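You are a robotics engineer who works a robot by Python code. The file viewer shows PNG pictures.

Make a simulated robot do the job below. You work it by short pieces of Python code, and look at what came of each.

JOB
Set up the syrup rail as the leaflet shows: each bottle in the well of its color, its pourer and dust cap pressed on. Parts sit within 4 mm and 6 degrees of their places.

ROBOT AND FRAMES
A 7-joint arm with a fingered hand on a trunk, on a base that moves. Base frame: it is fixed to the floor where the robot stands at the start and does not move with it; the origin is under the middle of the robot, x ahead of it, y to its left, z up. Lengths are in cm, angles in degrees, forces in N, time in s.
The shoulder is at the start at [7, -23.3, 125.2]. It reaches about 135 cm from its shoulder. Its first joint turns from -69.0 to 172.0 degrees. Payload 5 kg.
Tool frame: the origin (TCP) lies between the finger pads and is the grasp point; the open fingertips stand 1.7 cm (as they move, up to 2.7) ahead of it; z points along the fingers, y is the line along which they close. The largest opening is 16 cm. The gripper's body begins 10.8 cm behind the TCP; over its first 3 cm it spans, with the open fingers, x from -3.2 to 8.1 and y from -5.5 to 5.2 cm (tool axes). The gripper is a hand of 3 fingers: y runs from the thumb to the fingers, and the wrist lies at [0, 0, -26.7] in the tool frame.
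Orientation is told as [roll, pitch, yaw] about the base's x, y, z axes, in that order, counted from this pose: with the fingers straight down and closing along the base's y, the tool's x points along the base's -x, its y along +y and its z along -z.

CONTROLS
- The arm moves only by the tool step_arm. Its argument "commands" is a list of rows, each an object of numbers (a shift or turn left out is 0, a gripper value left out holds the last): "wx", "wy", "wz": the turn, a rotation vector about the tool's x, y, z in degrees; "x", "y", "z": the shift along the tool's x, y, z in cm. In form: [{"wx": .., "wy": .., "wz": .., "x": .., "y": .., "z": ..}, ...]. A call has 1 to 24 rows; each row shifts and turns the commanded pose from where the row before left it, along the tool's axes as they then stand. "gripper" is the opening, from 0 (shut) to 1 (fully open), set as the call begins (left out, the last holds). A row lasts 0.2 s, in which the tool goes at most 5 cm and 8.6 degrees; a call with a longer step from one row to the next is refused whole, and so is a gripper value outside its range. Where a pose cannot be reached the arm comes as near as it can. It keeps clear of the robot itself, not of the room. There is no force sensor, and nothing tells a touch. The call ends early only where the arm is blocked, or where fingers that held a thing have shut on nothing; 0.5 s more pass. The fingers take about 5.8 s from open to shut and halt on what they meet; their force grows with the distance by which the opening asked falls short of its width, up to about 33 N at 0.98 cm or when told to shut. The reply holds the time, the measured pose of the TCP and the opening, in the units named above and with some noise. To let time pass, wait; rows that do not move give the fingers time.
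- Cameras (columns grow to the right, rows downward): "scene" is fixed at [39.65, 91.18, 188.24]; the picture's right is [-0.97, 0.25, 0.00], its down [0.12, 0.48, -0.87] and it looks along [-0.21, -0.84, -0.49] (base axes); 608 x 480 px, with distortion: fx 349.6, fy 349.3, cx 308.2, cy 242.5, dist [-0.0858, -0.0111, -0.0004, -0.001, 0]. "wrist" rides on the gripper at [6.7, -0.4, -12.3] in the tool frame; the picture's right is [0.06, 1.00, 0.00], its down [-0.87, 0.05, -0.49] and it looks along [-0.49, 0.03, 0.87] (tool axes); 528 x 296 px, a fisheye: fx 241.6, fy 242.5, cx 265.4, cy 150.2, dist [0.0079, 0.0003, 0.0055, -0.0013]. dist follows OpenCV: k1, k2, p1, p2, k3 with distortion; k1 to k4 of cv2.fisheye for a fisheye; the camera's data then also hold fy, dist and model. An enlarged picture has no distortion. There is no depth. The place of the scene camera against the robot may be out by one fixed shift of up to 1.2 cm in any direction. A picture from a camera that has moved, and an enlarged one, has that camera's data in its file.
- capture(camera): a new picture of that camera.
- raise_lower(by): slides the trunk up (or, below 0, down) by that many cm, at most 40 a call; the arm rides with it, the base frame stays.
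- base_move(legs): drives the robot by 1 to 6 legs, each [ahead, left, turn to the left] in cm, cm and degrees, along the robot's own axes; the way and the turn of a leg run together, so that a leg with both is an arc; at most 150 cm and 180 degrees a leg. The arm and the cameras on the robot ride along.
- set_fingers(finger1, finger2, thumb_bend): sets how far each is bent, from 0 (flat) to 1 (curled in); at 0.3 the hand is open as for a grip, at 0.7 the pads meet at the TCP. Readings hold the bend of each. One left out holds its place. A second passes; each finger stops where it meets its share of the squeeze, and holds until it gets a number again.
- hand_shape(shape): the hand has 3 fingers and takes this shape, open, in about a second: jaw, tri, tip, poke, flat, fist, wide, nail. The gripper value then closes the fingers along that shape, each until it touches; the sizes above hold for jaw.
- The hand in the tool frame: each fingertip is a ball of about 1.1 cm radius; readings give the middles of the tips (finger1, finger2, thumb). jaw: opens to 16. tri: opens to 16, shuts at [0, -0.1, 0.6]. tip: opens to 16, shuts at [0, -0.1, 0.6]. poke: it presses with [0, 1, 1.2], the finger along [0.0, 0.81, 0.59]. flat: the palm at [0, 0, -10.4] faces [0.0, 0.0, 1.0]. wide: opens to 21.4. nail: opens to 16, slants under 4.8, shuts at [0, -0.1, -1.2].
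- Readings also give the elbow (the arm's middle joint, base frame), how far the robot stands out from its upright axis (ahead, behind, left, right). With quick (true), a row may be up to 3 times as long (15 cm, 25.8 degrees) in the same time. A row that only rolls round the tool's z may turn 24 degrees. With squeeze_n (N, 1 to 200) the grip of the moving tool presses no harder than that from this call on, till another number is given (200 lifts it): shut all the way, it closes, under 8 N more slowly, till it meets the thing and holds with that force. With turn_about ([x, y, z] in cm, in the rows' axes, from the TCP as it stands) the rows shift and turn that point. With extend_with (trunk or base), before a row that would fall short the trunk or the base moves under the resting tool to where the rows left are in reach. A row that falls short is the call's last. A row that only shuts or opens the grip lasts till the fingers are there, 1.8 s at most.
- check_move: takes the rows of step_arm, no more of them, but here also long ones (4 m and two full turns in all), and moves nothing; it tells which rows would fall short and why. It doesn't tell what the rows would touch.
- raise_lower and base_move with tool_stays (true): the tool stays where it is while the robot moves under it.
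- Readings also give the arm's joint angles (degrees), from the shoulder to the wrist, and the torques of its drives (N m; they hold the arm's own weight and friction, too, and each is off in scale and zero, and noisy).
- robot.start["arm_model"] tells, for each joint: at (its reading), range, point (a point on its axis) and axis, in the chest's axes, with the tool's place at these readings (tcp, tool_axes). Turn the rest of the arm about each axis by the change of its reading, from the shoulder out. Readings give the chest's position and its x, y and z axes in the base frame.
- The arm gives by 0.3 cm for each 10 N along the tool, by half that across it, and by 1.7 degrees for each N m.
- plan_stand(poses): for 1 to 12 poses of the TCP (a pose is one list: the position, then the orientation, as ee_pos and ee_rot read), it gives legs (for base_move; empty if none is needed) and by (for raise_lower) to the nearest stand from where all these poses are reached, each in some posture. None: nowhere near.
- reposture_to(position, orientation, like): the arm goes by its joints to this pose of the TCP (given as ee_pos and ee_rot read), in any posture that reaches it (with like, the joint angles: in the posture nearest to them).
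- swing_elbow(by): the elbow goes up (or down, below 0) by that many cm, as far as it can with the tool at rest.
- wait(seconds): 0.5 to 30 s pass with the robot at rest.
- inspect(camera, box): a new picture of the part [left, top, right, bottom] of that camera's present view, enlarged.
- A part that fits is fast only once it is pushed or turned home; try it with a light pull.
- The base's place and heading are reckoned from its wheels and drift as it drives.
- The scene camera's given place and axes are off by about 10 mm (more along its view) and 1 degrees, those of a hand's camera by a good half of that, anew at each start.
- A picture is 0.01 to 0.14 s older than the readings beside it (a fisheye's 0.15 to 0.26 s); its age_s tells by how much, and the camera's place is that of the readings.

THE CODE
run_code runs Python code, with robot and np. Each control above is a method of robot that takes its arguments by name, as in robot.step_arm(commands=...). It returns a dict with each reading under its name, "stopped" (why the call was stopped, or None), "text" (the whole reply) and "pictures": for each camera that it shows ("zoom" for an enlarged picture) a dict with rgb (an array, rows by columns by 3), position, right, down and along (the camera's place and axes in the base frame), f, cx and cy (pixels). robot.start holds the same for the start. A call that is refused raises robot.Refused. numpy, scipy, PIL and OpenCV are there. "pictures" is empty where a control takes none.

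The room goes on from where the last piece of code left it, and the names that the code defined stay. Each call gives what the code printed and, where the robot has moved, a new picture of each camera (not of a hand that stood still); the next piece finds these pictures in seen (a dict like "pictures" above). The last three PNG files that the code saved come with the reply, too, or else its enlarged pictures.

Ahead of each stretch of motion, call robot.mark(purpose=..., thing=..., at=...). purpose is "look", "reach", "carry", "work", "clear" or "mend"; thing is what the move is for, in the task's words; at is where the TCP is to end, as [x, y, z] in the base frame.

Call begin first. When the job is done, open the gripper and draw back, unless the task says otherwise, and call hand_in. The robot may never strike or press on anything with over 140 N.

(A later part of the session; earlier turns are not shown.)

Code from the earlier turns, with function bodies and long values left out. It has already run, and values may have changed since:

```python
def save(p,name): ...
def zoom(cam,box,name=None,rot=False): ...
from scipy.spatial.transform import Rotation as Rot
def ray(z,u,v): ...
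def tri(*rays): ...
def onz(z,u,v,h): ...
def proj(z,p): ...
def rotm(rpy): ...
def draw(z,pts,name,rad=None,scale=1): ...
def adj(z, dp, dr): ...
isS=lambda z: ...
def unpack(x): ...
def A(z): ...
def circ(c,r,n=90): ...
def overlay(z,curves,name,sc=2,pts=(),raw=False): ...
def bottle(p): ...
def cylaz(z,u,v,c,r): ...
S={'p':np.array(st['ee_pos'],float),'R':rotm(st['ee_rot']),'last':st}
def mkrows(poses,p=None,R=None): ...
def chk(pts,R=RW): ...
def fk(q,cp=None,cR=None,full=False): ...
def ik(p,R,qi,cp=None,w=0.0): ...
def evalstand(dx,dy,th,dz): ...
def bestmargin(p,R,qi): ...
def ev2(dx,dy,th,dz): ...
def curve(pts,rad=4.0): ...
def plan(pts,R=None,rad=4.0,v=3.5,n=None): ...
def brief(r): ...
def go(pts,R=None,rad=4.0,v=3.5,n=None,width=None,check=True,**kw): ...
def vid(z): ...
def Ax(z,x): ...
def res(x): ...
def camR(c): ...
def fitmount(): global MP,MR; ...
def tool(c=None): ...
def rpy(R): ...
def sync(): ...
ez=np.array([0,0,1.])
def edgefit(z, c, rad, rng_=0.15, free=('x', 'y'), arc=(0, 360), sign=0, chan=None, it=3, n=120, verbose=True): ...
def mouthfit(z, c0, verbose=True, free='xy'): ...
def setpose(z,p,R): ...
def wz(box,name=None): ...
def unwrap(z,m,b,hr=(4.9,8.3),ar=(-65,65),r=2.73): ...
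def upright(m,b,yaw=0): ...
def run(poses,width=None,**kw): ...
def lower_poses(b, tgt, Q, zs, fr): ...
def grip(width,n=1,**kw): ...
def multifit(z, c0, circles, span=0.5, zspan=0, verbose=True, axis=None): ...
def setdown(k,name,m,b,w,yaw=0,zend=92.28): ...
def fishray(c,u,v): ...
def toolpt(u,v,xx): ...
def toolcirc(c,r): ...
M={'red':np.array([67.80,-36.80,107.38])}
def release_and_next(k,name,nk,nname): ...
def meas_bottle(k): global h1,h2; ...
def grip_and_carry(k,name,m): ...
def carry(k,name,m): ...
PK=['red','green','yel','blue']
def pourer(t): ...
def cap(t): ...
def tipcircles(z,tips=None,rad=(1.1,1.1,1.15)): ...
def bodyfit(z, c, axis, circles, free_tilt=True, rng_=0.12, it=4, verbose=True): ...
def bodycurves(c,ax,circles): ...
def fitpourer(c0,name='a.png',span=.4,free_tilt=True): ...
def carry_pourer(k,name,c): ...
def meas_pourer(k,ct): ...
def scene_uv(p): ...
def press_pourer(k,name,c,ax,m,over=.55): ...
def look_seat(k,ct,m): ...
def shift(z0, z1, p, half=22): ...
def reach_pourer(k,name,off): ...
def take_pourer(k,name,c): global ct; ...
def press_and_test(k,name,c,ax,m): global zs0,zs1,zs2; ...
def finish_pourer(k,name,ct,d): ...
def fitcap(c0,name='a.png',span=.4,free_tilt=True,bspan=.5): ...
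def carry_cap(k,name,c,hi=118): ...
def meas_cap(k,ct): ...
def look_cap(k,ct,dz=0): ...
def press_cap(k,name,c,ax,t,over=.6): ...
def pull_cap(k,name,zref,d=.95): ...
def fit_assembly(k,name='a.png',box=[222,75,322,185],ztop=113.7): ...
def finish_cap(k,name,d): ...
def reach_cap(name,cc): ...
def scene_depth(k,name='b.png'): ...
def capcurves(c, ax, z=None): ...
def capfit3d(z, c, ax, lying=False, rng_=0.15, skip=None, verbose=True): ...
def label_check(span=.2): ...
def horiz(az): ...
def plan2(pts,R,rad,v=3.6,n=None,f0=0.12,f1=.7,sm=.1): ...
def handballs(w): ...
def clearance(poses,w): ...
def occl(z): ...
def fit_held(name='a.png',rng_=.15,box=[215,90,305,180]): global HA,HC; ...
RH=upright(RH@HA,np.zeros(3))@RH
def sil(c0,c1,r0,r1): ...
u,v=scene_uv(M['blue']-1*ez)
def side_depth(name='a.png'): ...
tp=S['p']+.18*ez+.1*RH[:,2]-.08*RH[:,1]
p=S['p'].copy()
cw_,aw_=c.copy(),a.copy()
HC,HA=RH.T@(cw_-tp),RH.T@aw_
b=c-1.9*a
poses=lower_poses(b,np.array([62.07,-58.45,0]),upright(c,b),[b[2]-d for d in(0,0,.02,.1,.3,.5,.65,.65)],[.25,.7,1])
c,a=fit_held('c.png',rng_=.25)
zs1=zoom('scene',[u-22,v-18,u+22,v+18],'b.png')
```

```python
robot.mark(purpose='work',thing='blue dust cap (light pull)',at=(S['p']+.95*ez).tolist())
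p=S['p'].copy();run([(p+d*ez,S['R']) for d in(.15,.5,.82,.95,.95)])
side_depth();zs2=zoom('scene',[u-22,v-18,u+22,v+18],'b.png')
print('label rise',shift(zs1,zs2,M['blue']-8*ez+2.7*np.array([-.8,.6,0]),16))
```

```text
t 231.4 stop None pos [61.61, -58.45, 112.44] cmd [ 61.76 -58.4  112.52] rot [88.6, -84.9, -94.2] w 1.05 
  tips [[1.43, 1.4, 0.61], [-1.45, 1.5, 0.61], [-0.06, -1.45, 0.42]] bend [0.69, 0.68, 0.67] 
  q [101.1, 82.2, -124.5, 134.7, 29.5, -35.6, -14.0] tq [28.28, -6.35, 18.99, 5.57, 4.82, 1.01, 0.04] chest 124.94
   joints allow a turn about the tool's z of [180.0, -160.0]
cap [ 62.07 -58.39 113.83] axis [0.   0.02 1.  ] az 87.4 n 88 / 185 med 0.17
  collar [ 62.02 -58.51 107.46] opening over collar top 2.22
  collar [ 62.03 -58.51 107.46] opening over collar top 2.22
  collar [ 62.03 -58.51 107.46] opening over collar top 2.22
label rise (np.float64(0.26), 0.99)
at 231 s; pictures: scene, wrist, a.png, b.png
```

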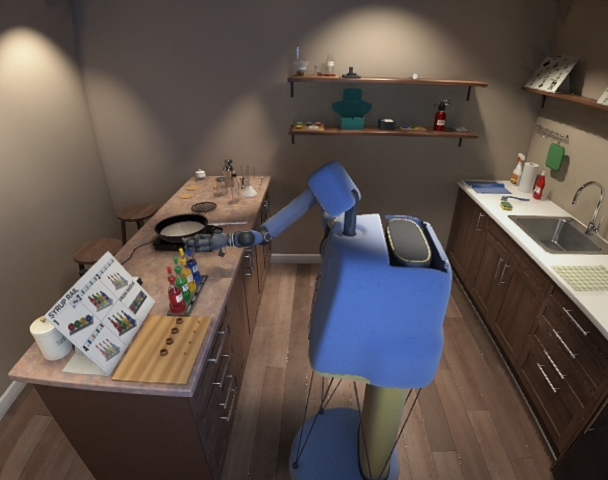

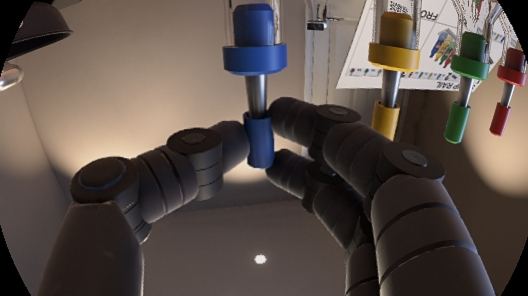

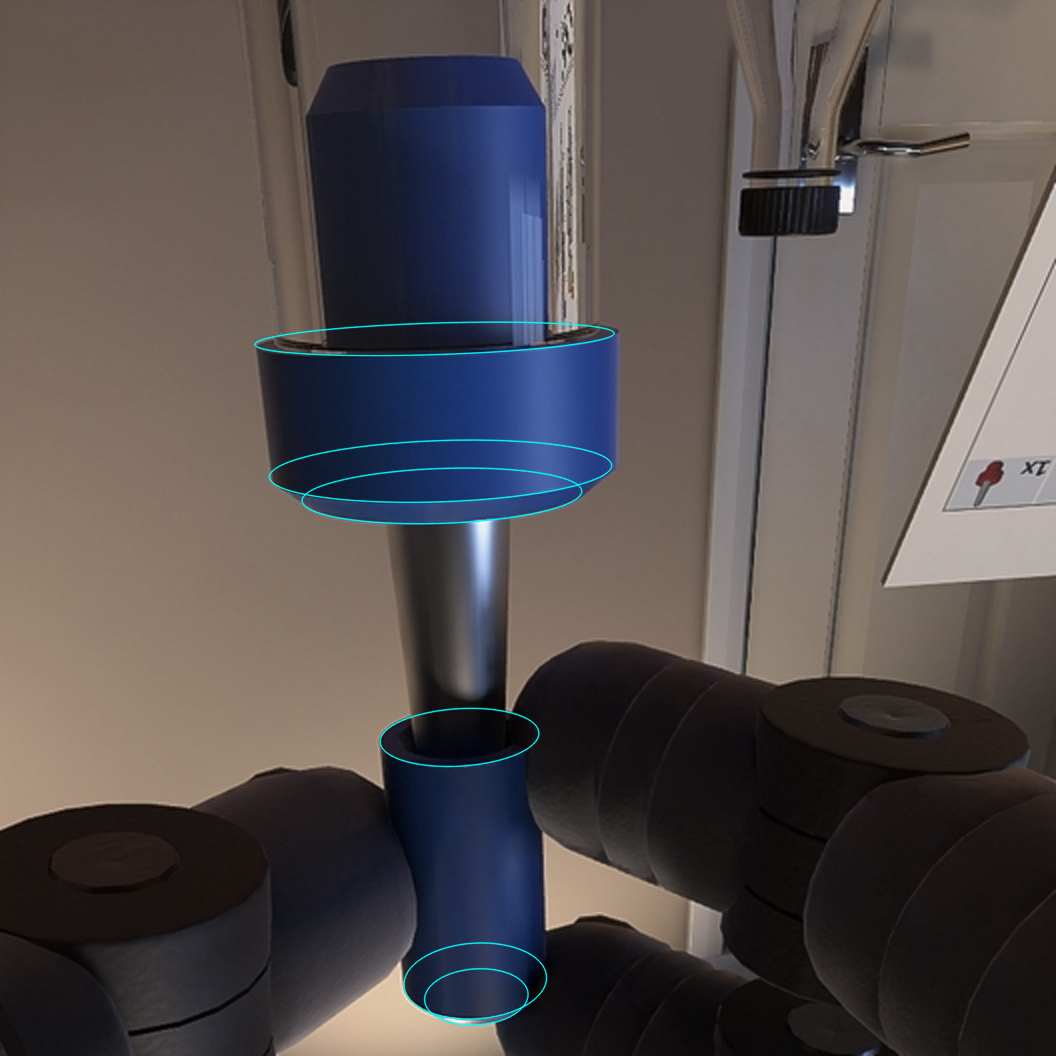

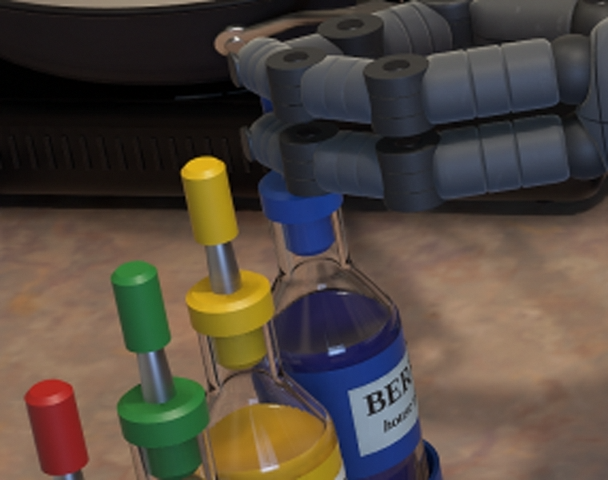

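```python
robot.mark(purpose='work',thing='blue dust cap',at=(S['p']-.45*ez).tolist())
go([S['p']-.45*ez],n=3,check=False)
p=S['p'].copy();zt=RH[:,2];end=p-9*zt+17*ez
RE=horiz(-6)@Rot.from_euler('y',35,degrees=True).as_matrix();print(RE[:,2])
robot.mark(purpose='clear',thing='blue dust cap',at=end.tolist())
grip(3.2,n=5,squeeze_n=200)
side_depth('c.png');zside=wz([350,0,528,160],'a.png')
poses=plan2([p-3.5*zt+1.5*ez,end],RE,[2.5],n=12,f0=.15,f1=1)
c_=robot.check_move(commands=mkrows(poses));print(c_['text']);print([clearance([q],min(3.2+.56*(i+1),10))[0] for i,q in enumerate(poses)])
```

```text
t 232.1 stop None pos [61.62, -58.13, 112.28] cmd [ 61.76 -58.4  112.07] rot [89.7, -84.8, -95.4] w 1.05 
  tips [[1.43, 1.4, 0.61], [-1.45, 1.5, 0.61], [-0.06, -1.45, 0.42]] bend [0.69, 0.68, 0.67] 
  q [100.5, 82.1, -124.6, 134.7, 30.3, -35.4, -14.6] tq [24.32, -6.2, 16.09, 5.63, 3.19, 0.79, 0.15] chest 124.96
   joints allow a turn about the tool's z of [180.0, -160.0]
[ 0.81 -0.09 -0.57]
t 234.0 stop None pos [61.51, -58.24, 112.11] cmd [ 61.76 -58.4  112.07] rot [89.2, -84.7, -94.9] w 3.13 
  tips [[1.53, 2.64, 0.59], [-1.49, 2.61, 0.62], [0.0, -2.79, 0.54]] bend [0.62, 0.62, 0.62] 
  q [100.5, 82.1, -124.7, 134.7, 30.3, -35.4, -14.6] tq [24.62, -5.93, 16.24, 4.99, 3.46, 0.7, 0.18] chest 124.95
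   joints allow a turn about the tool's z of [180.0, -160.0]
cap [ 62.13 -58.62 113.44] axis [0. 0. 1.] az 54.8 n 163 / 185 med 0.17
  collar [ 62.11 -58.63 107.08] opening over collar top 2.20
  collar [ 62.11 -58.63 107.08] opening over collar top 2.20
  collar [ 61.86 -58.57 107.03] opening over collar top 2.24
every row is in reach
fingertips at the last pose, as now bent (base frame): [[52.5, -54.7, 127.8], [54.2, -54.9, 130.3], [52.7, -60.1, 129.1]]
[1.3, 1.8, 2.7, 4.1, 5.5, 7.1, 9.0, 11.0, 13.0, 14.7, 15.8, 16.2]
at 234 s; pictures: scene, wrist, c.png, a.png
```

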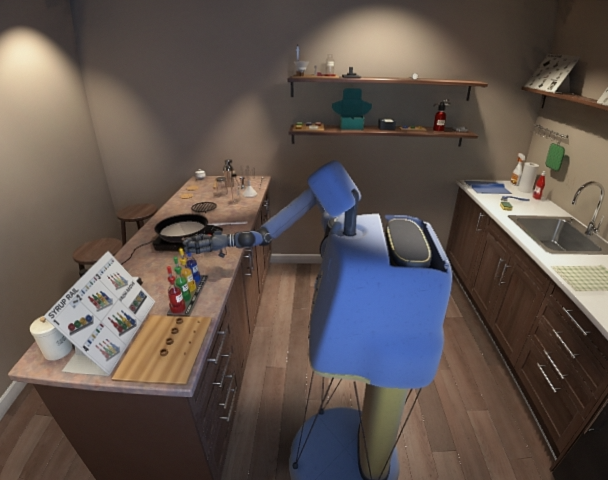

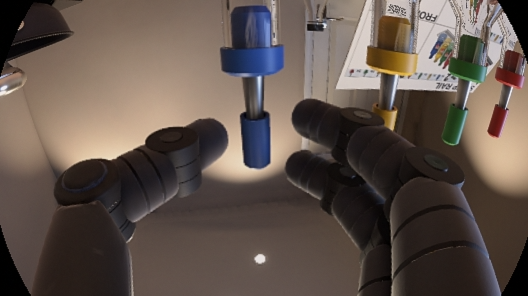

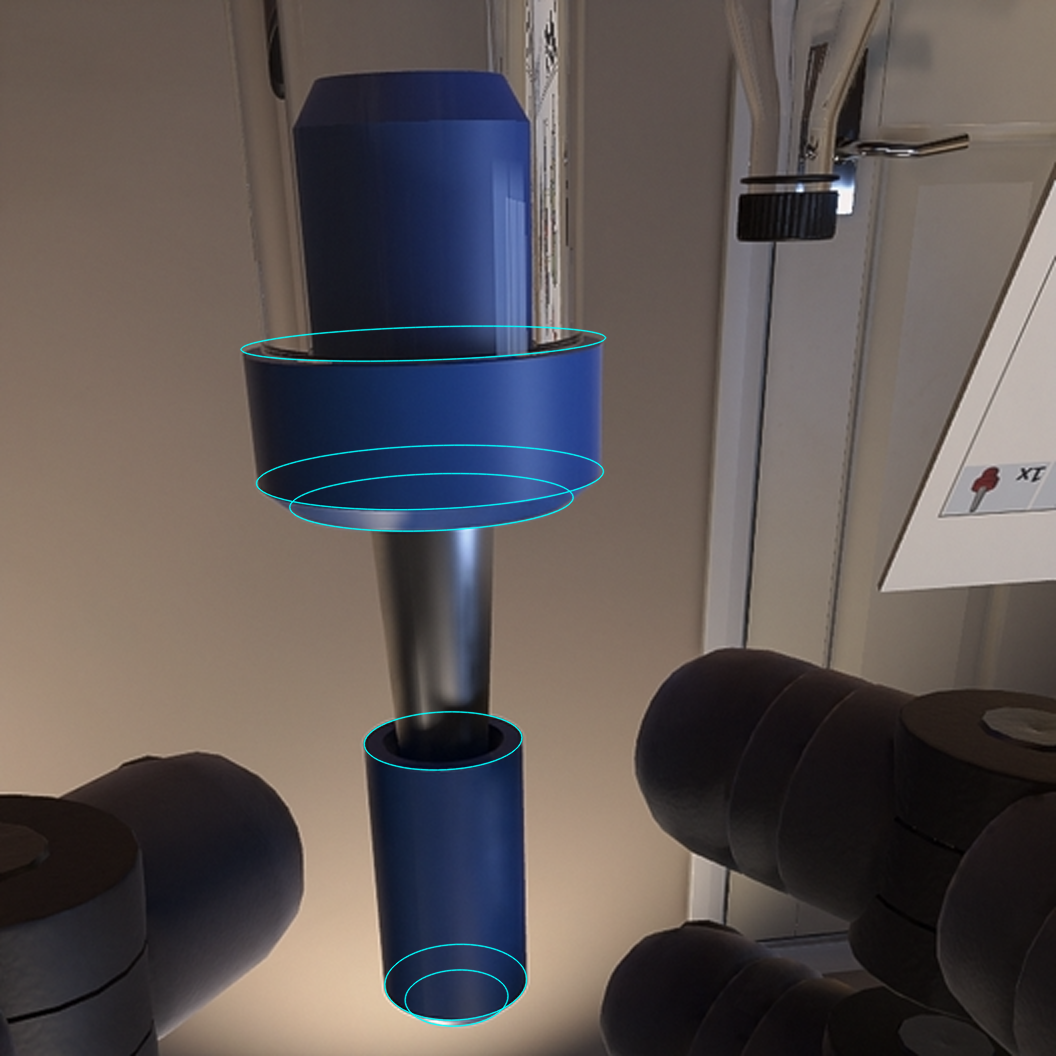

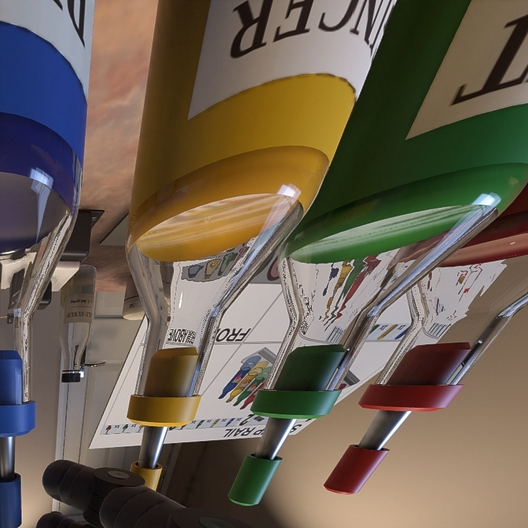

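```python
run(poses,width=10)
label_check(.28)
for k in PK: print(k);scene_depth(k,'d.png')
zfin=zoom('scene',[140,238,235,325],'b.png')
zw=zoom('wrist',[200,20,460,200],'c.png',rot=True)
```

```text
t 237.5 stop None pos [52.71, -57.46, 129.38] cmd [ 52.81 -57.45 129.28] rot [0.1, -55.4, -6.0] w 9.8 
  tips [[1.54, 6.01, 0.7], [-1.53, 5.9, 0.71], [0.09, -6.16, 0.53]] bend [0.45, 0.45, 0.46] 
  q [131.5, 78.5, -93.3, 135.1, -71.8, -7.7, 46.7] tq [23.38, -22.87, 14.35, -6.86, 2.33, -0.89, 0.19] chest 125.2
   joints allow a turn about the tool's z of [120.0, -210.0]
red [ 67.79 -37.1  107.36] label turned -2.8 deg
green [ 65.88 -44.27 107.36] label turned 0.5 deg
yel [ 64.2  -51.22 107.36] label turned -0.2 deg
blue [ 62.2  -58.8  107.36] label turned -1.0 deg
red
scene: collar [ 67.86 -36.94 107.36] cap top over collar top [0.   0.   5.11]
green
scene: collar [ 65.93 -44.18 107.36] cap top over collar top [0.   0.   5.11]
yel
scene: collar [ 64.25 -51.16 107.36] cap top over collar top [-0.01  0.    5.13]
blue
scene: collar [ 62.22 -58.64 107.36] cap top over collar top [-0.    0.    5.11]
at 238 s; pictures: scene, wrist, d.png, b.png, c.png
```

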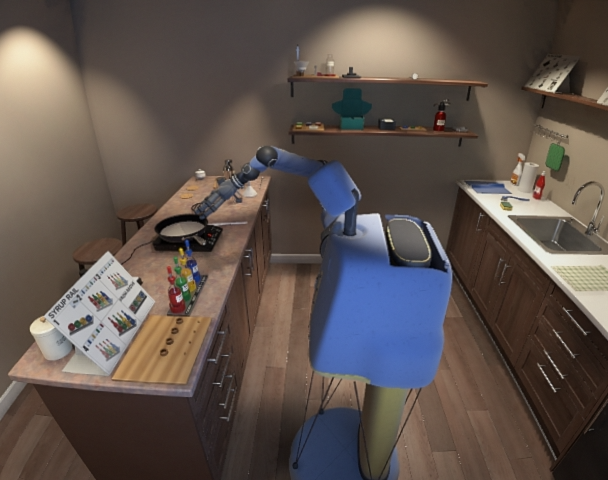

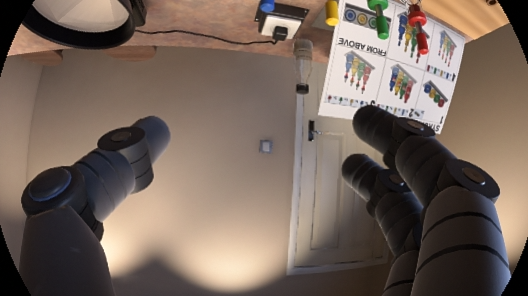

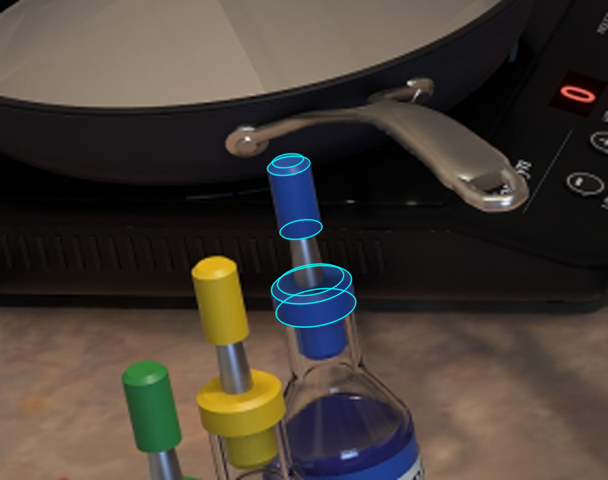

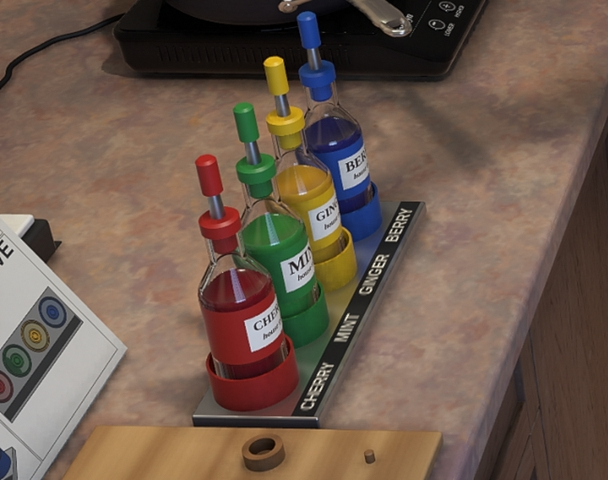

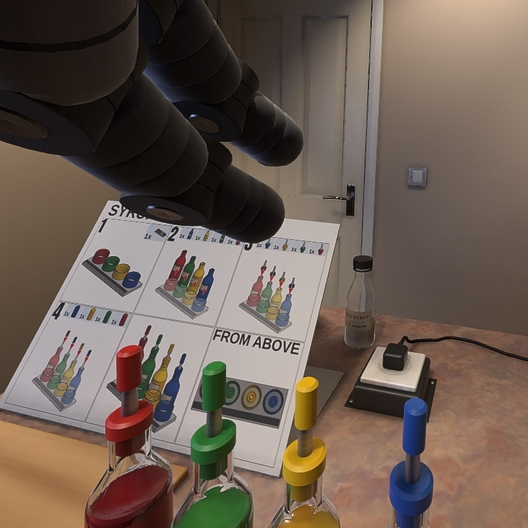

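Request:
hand_in()

```text
Handed in.
```

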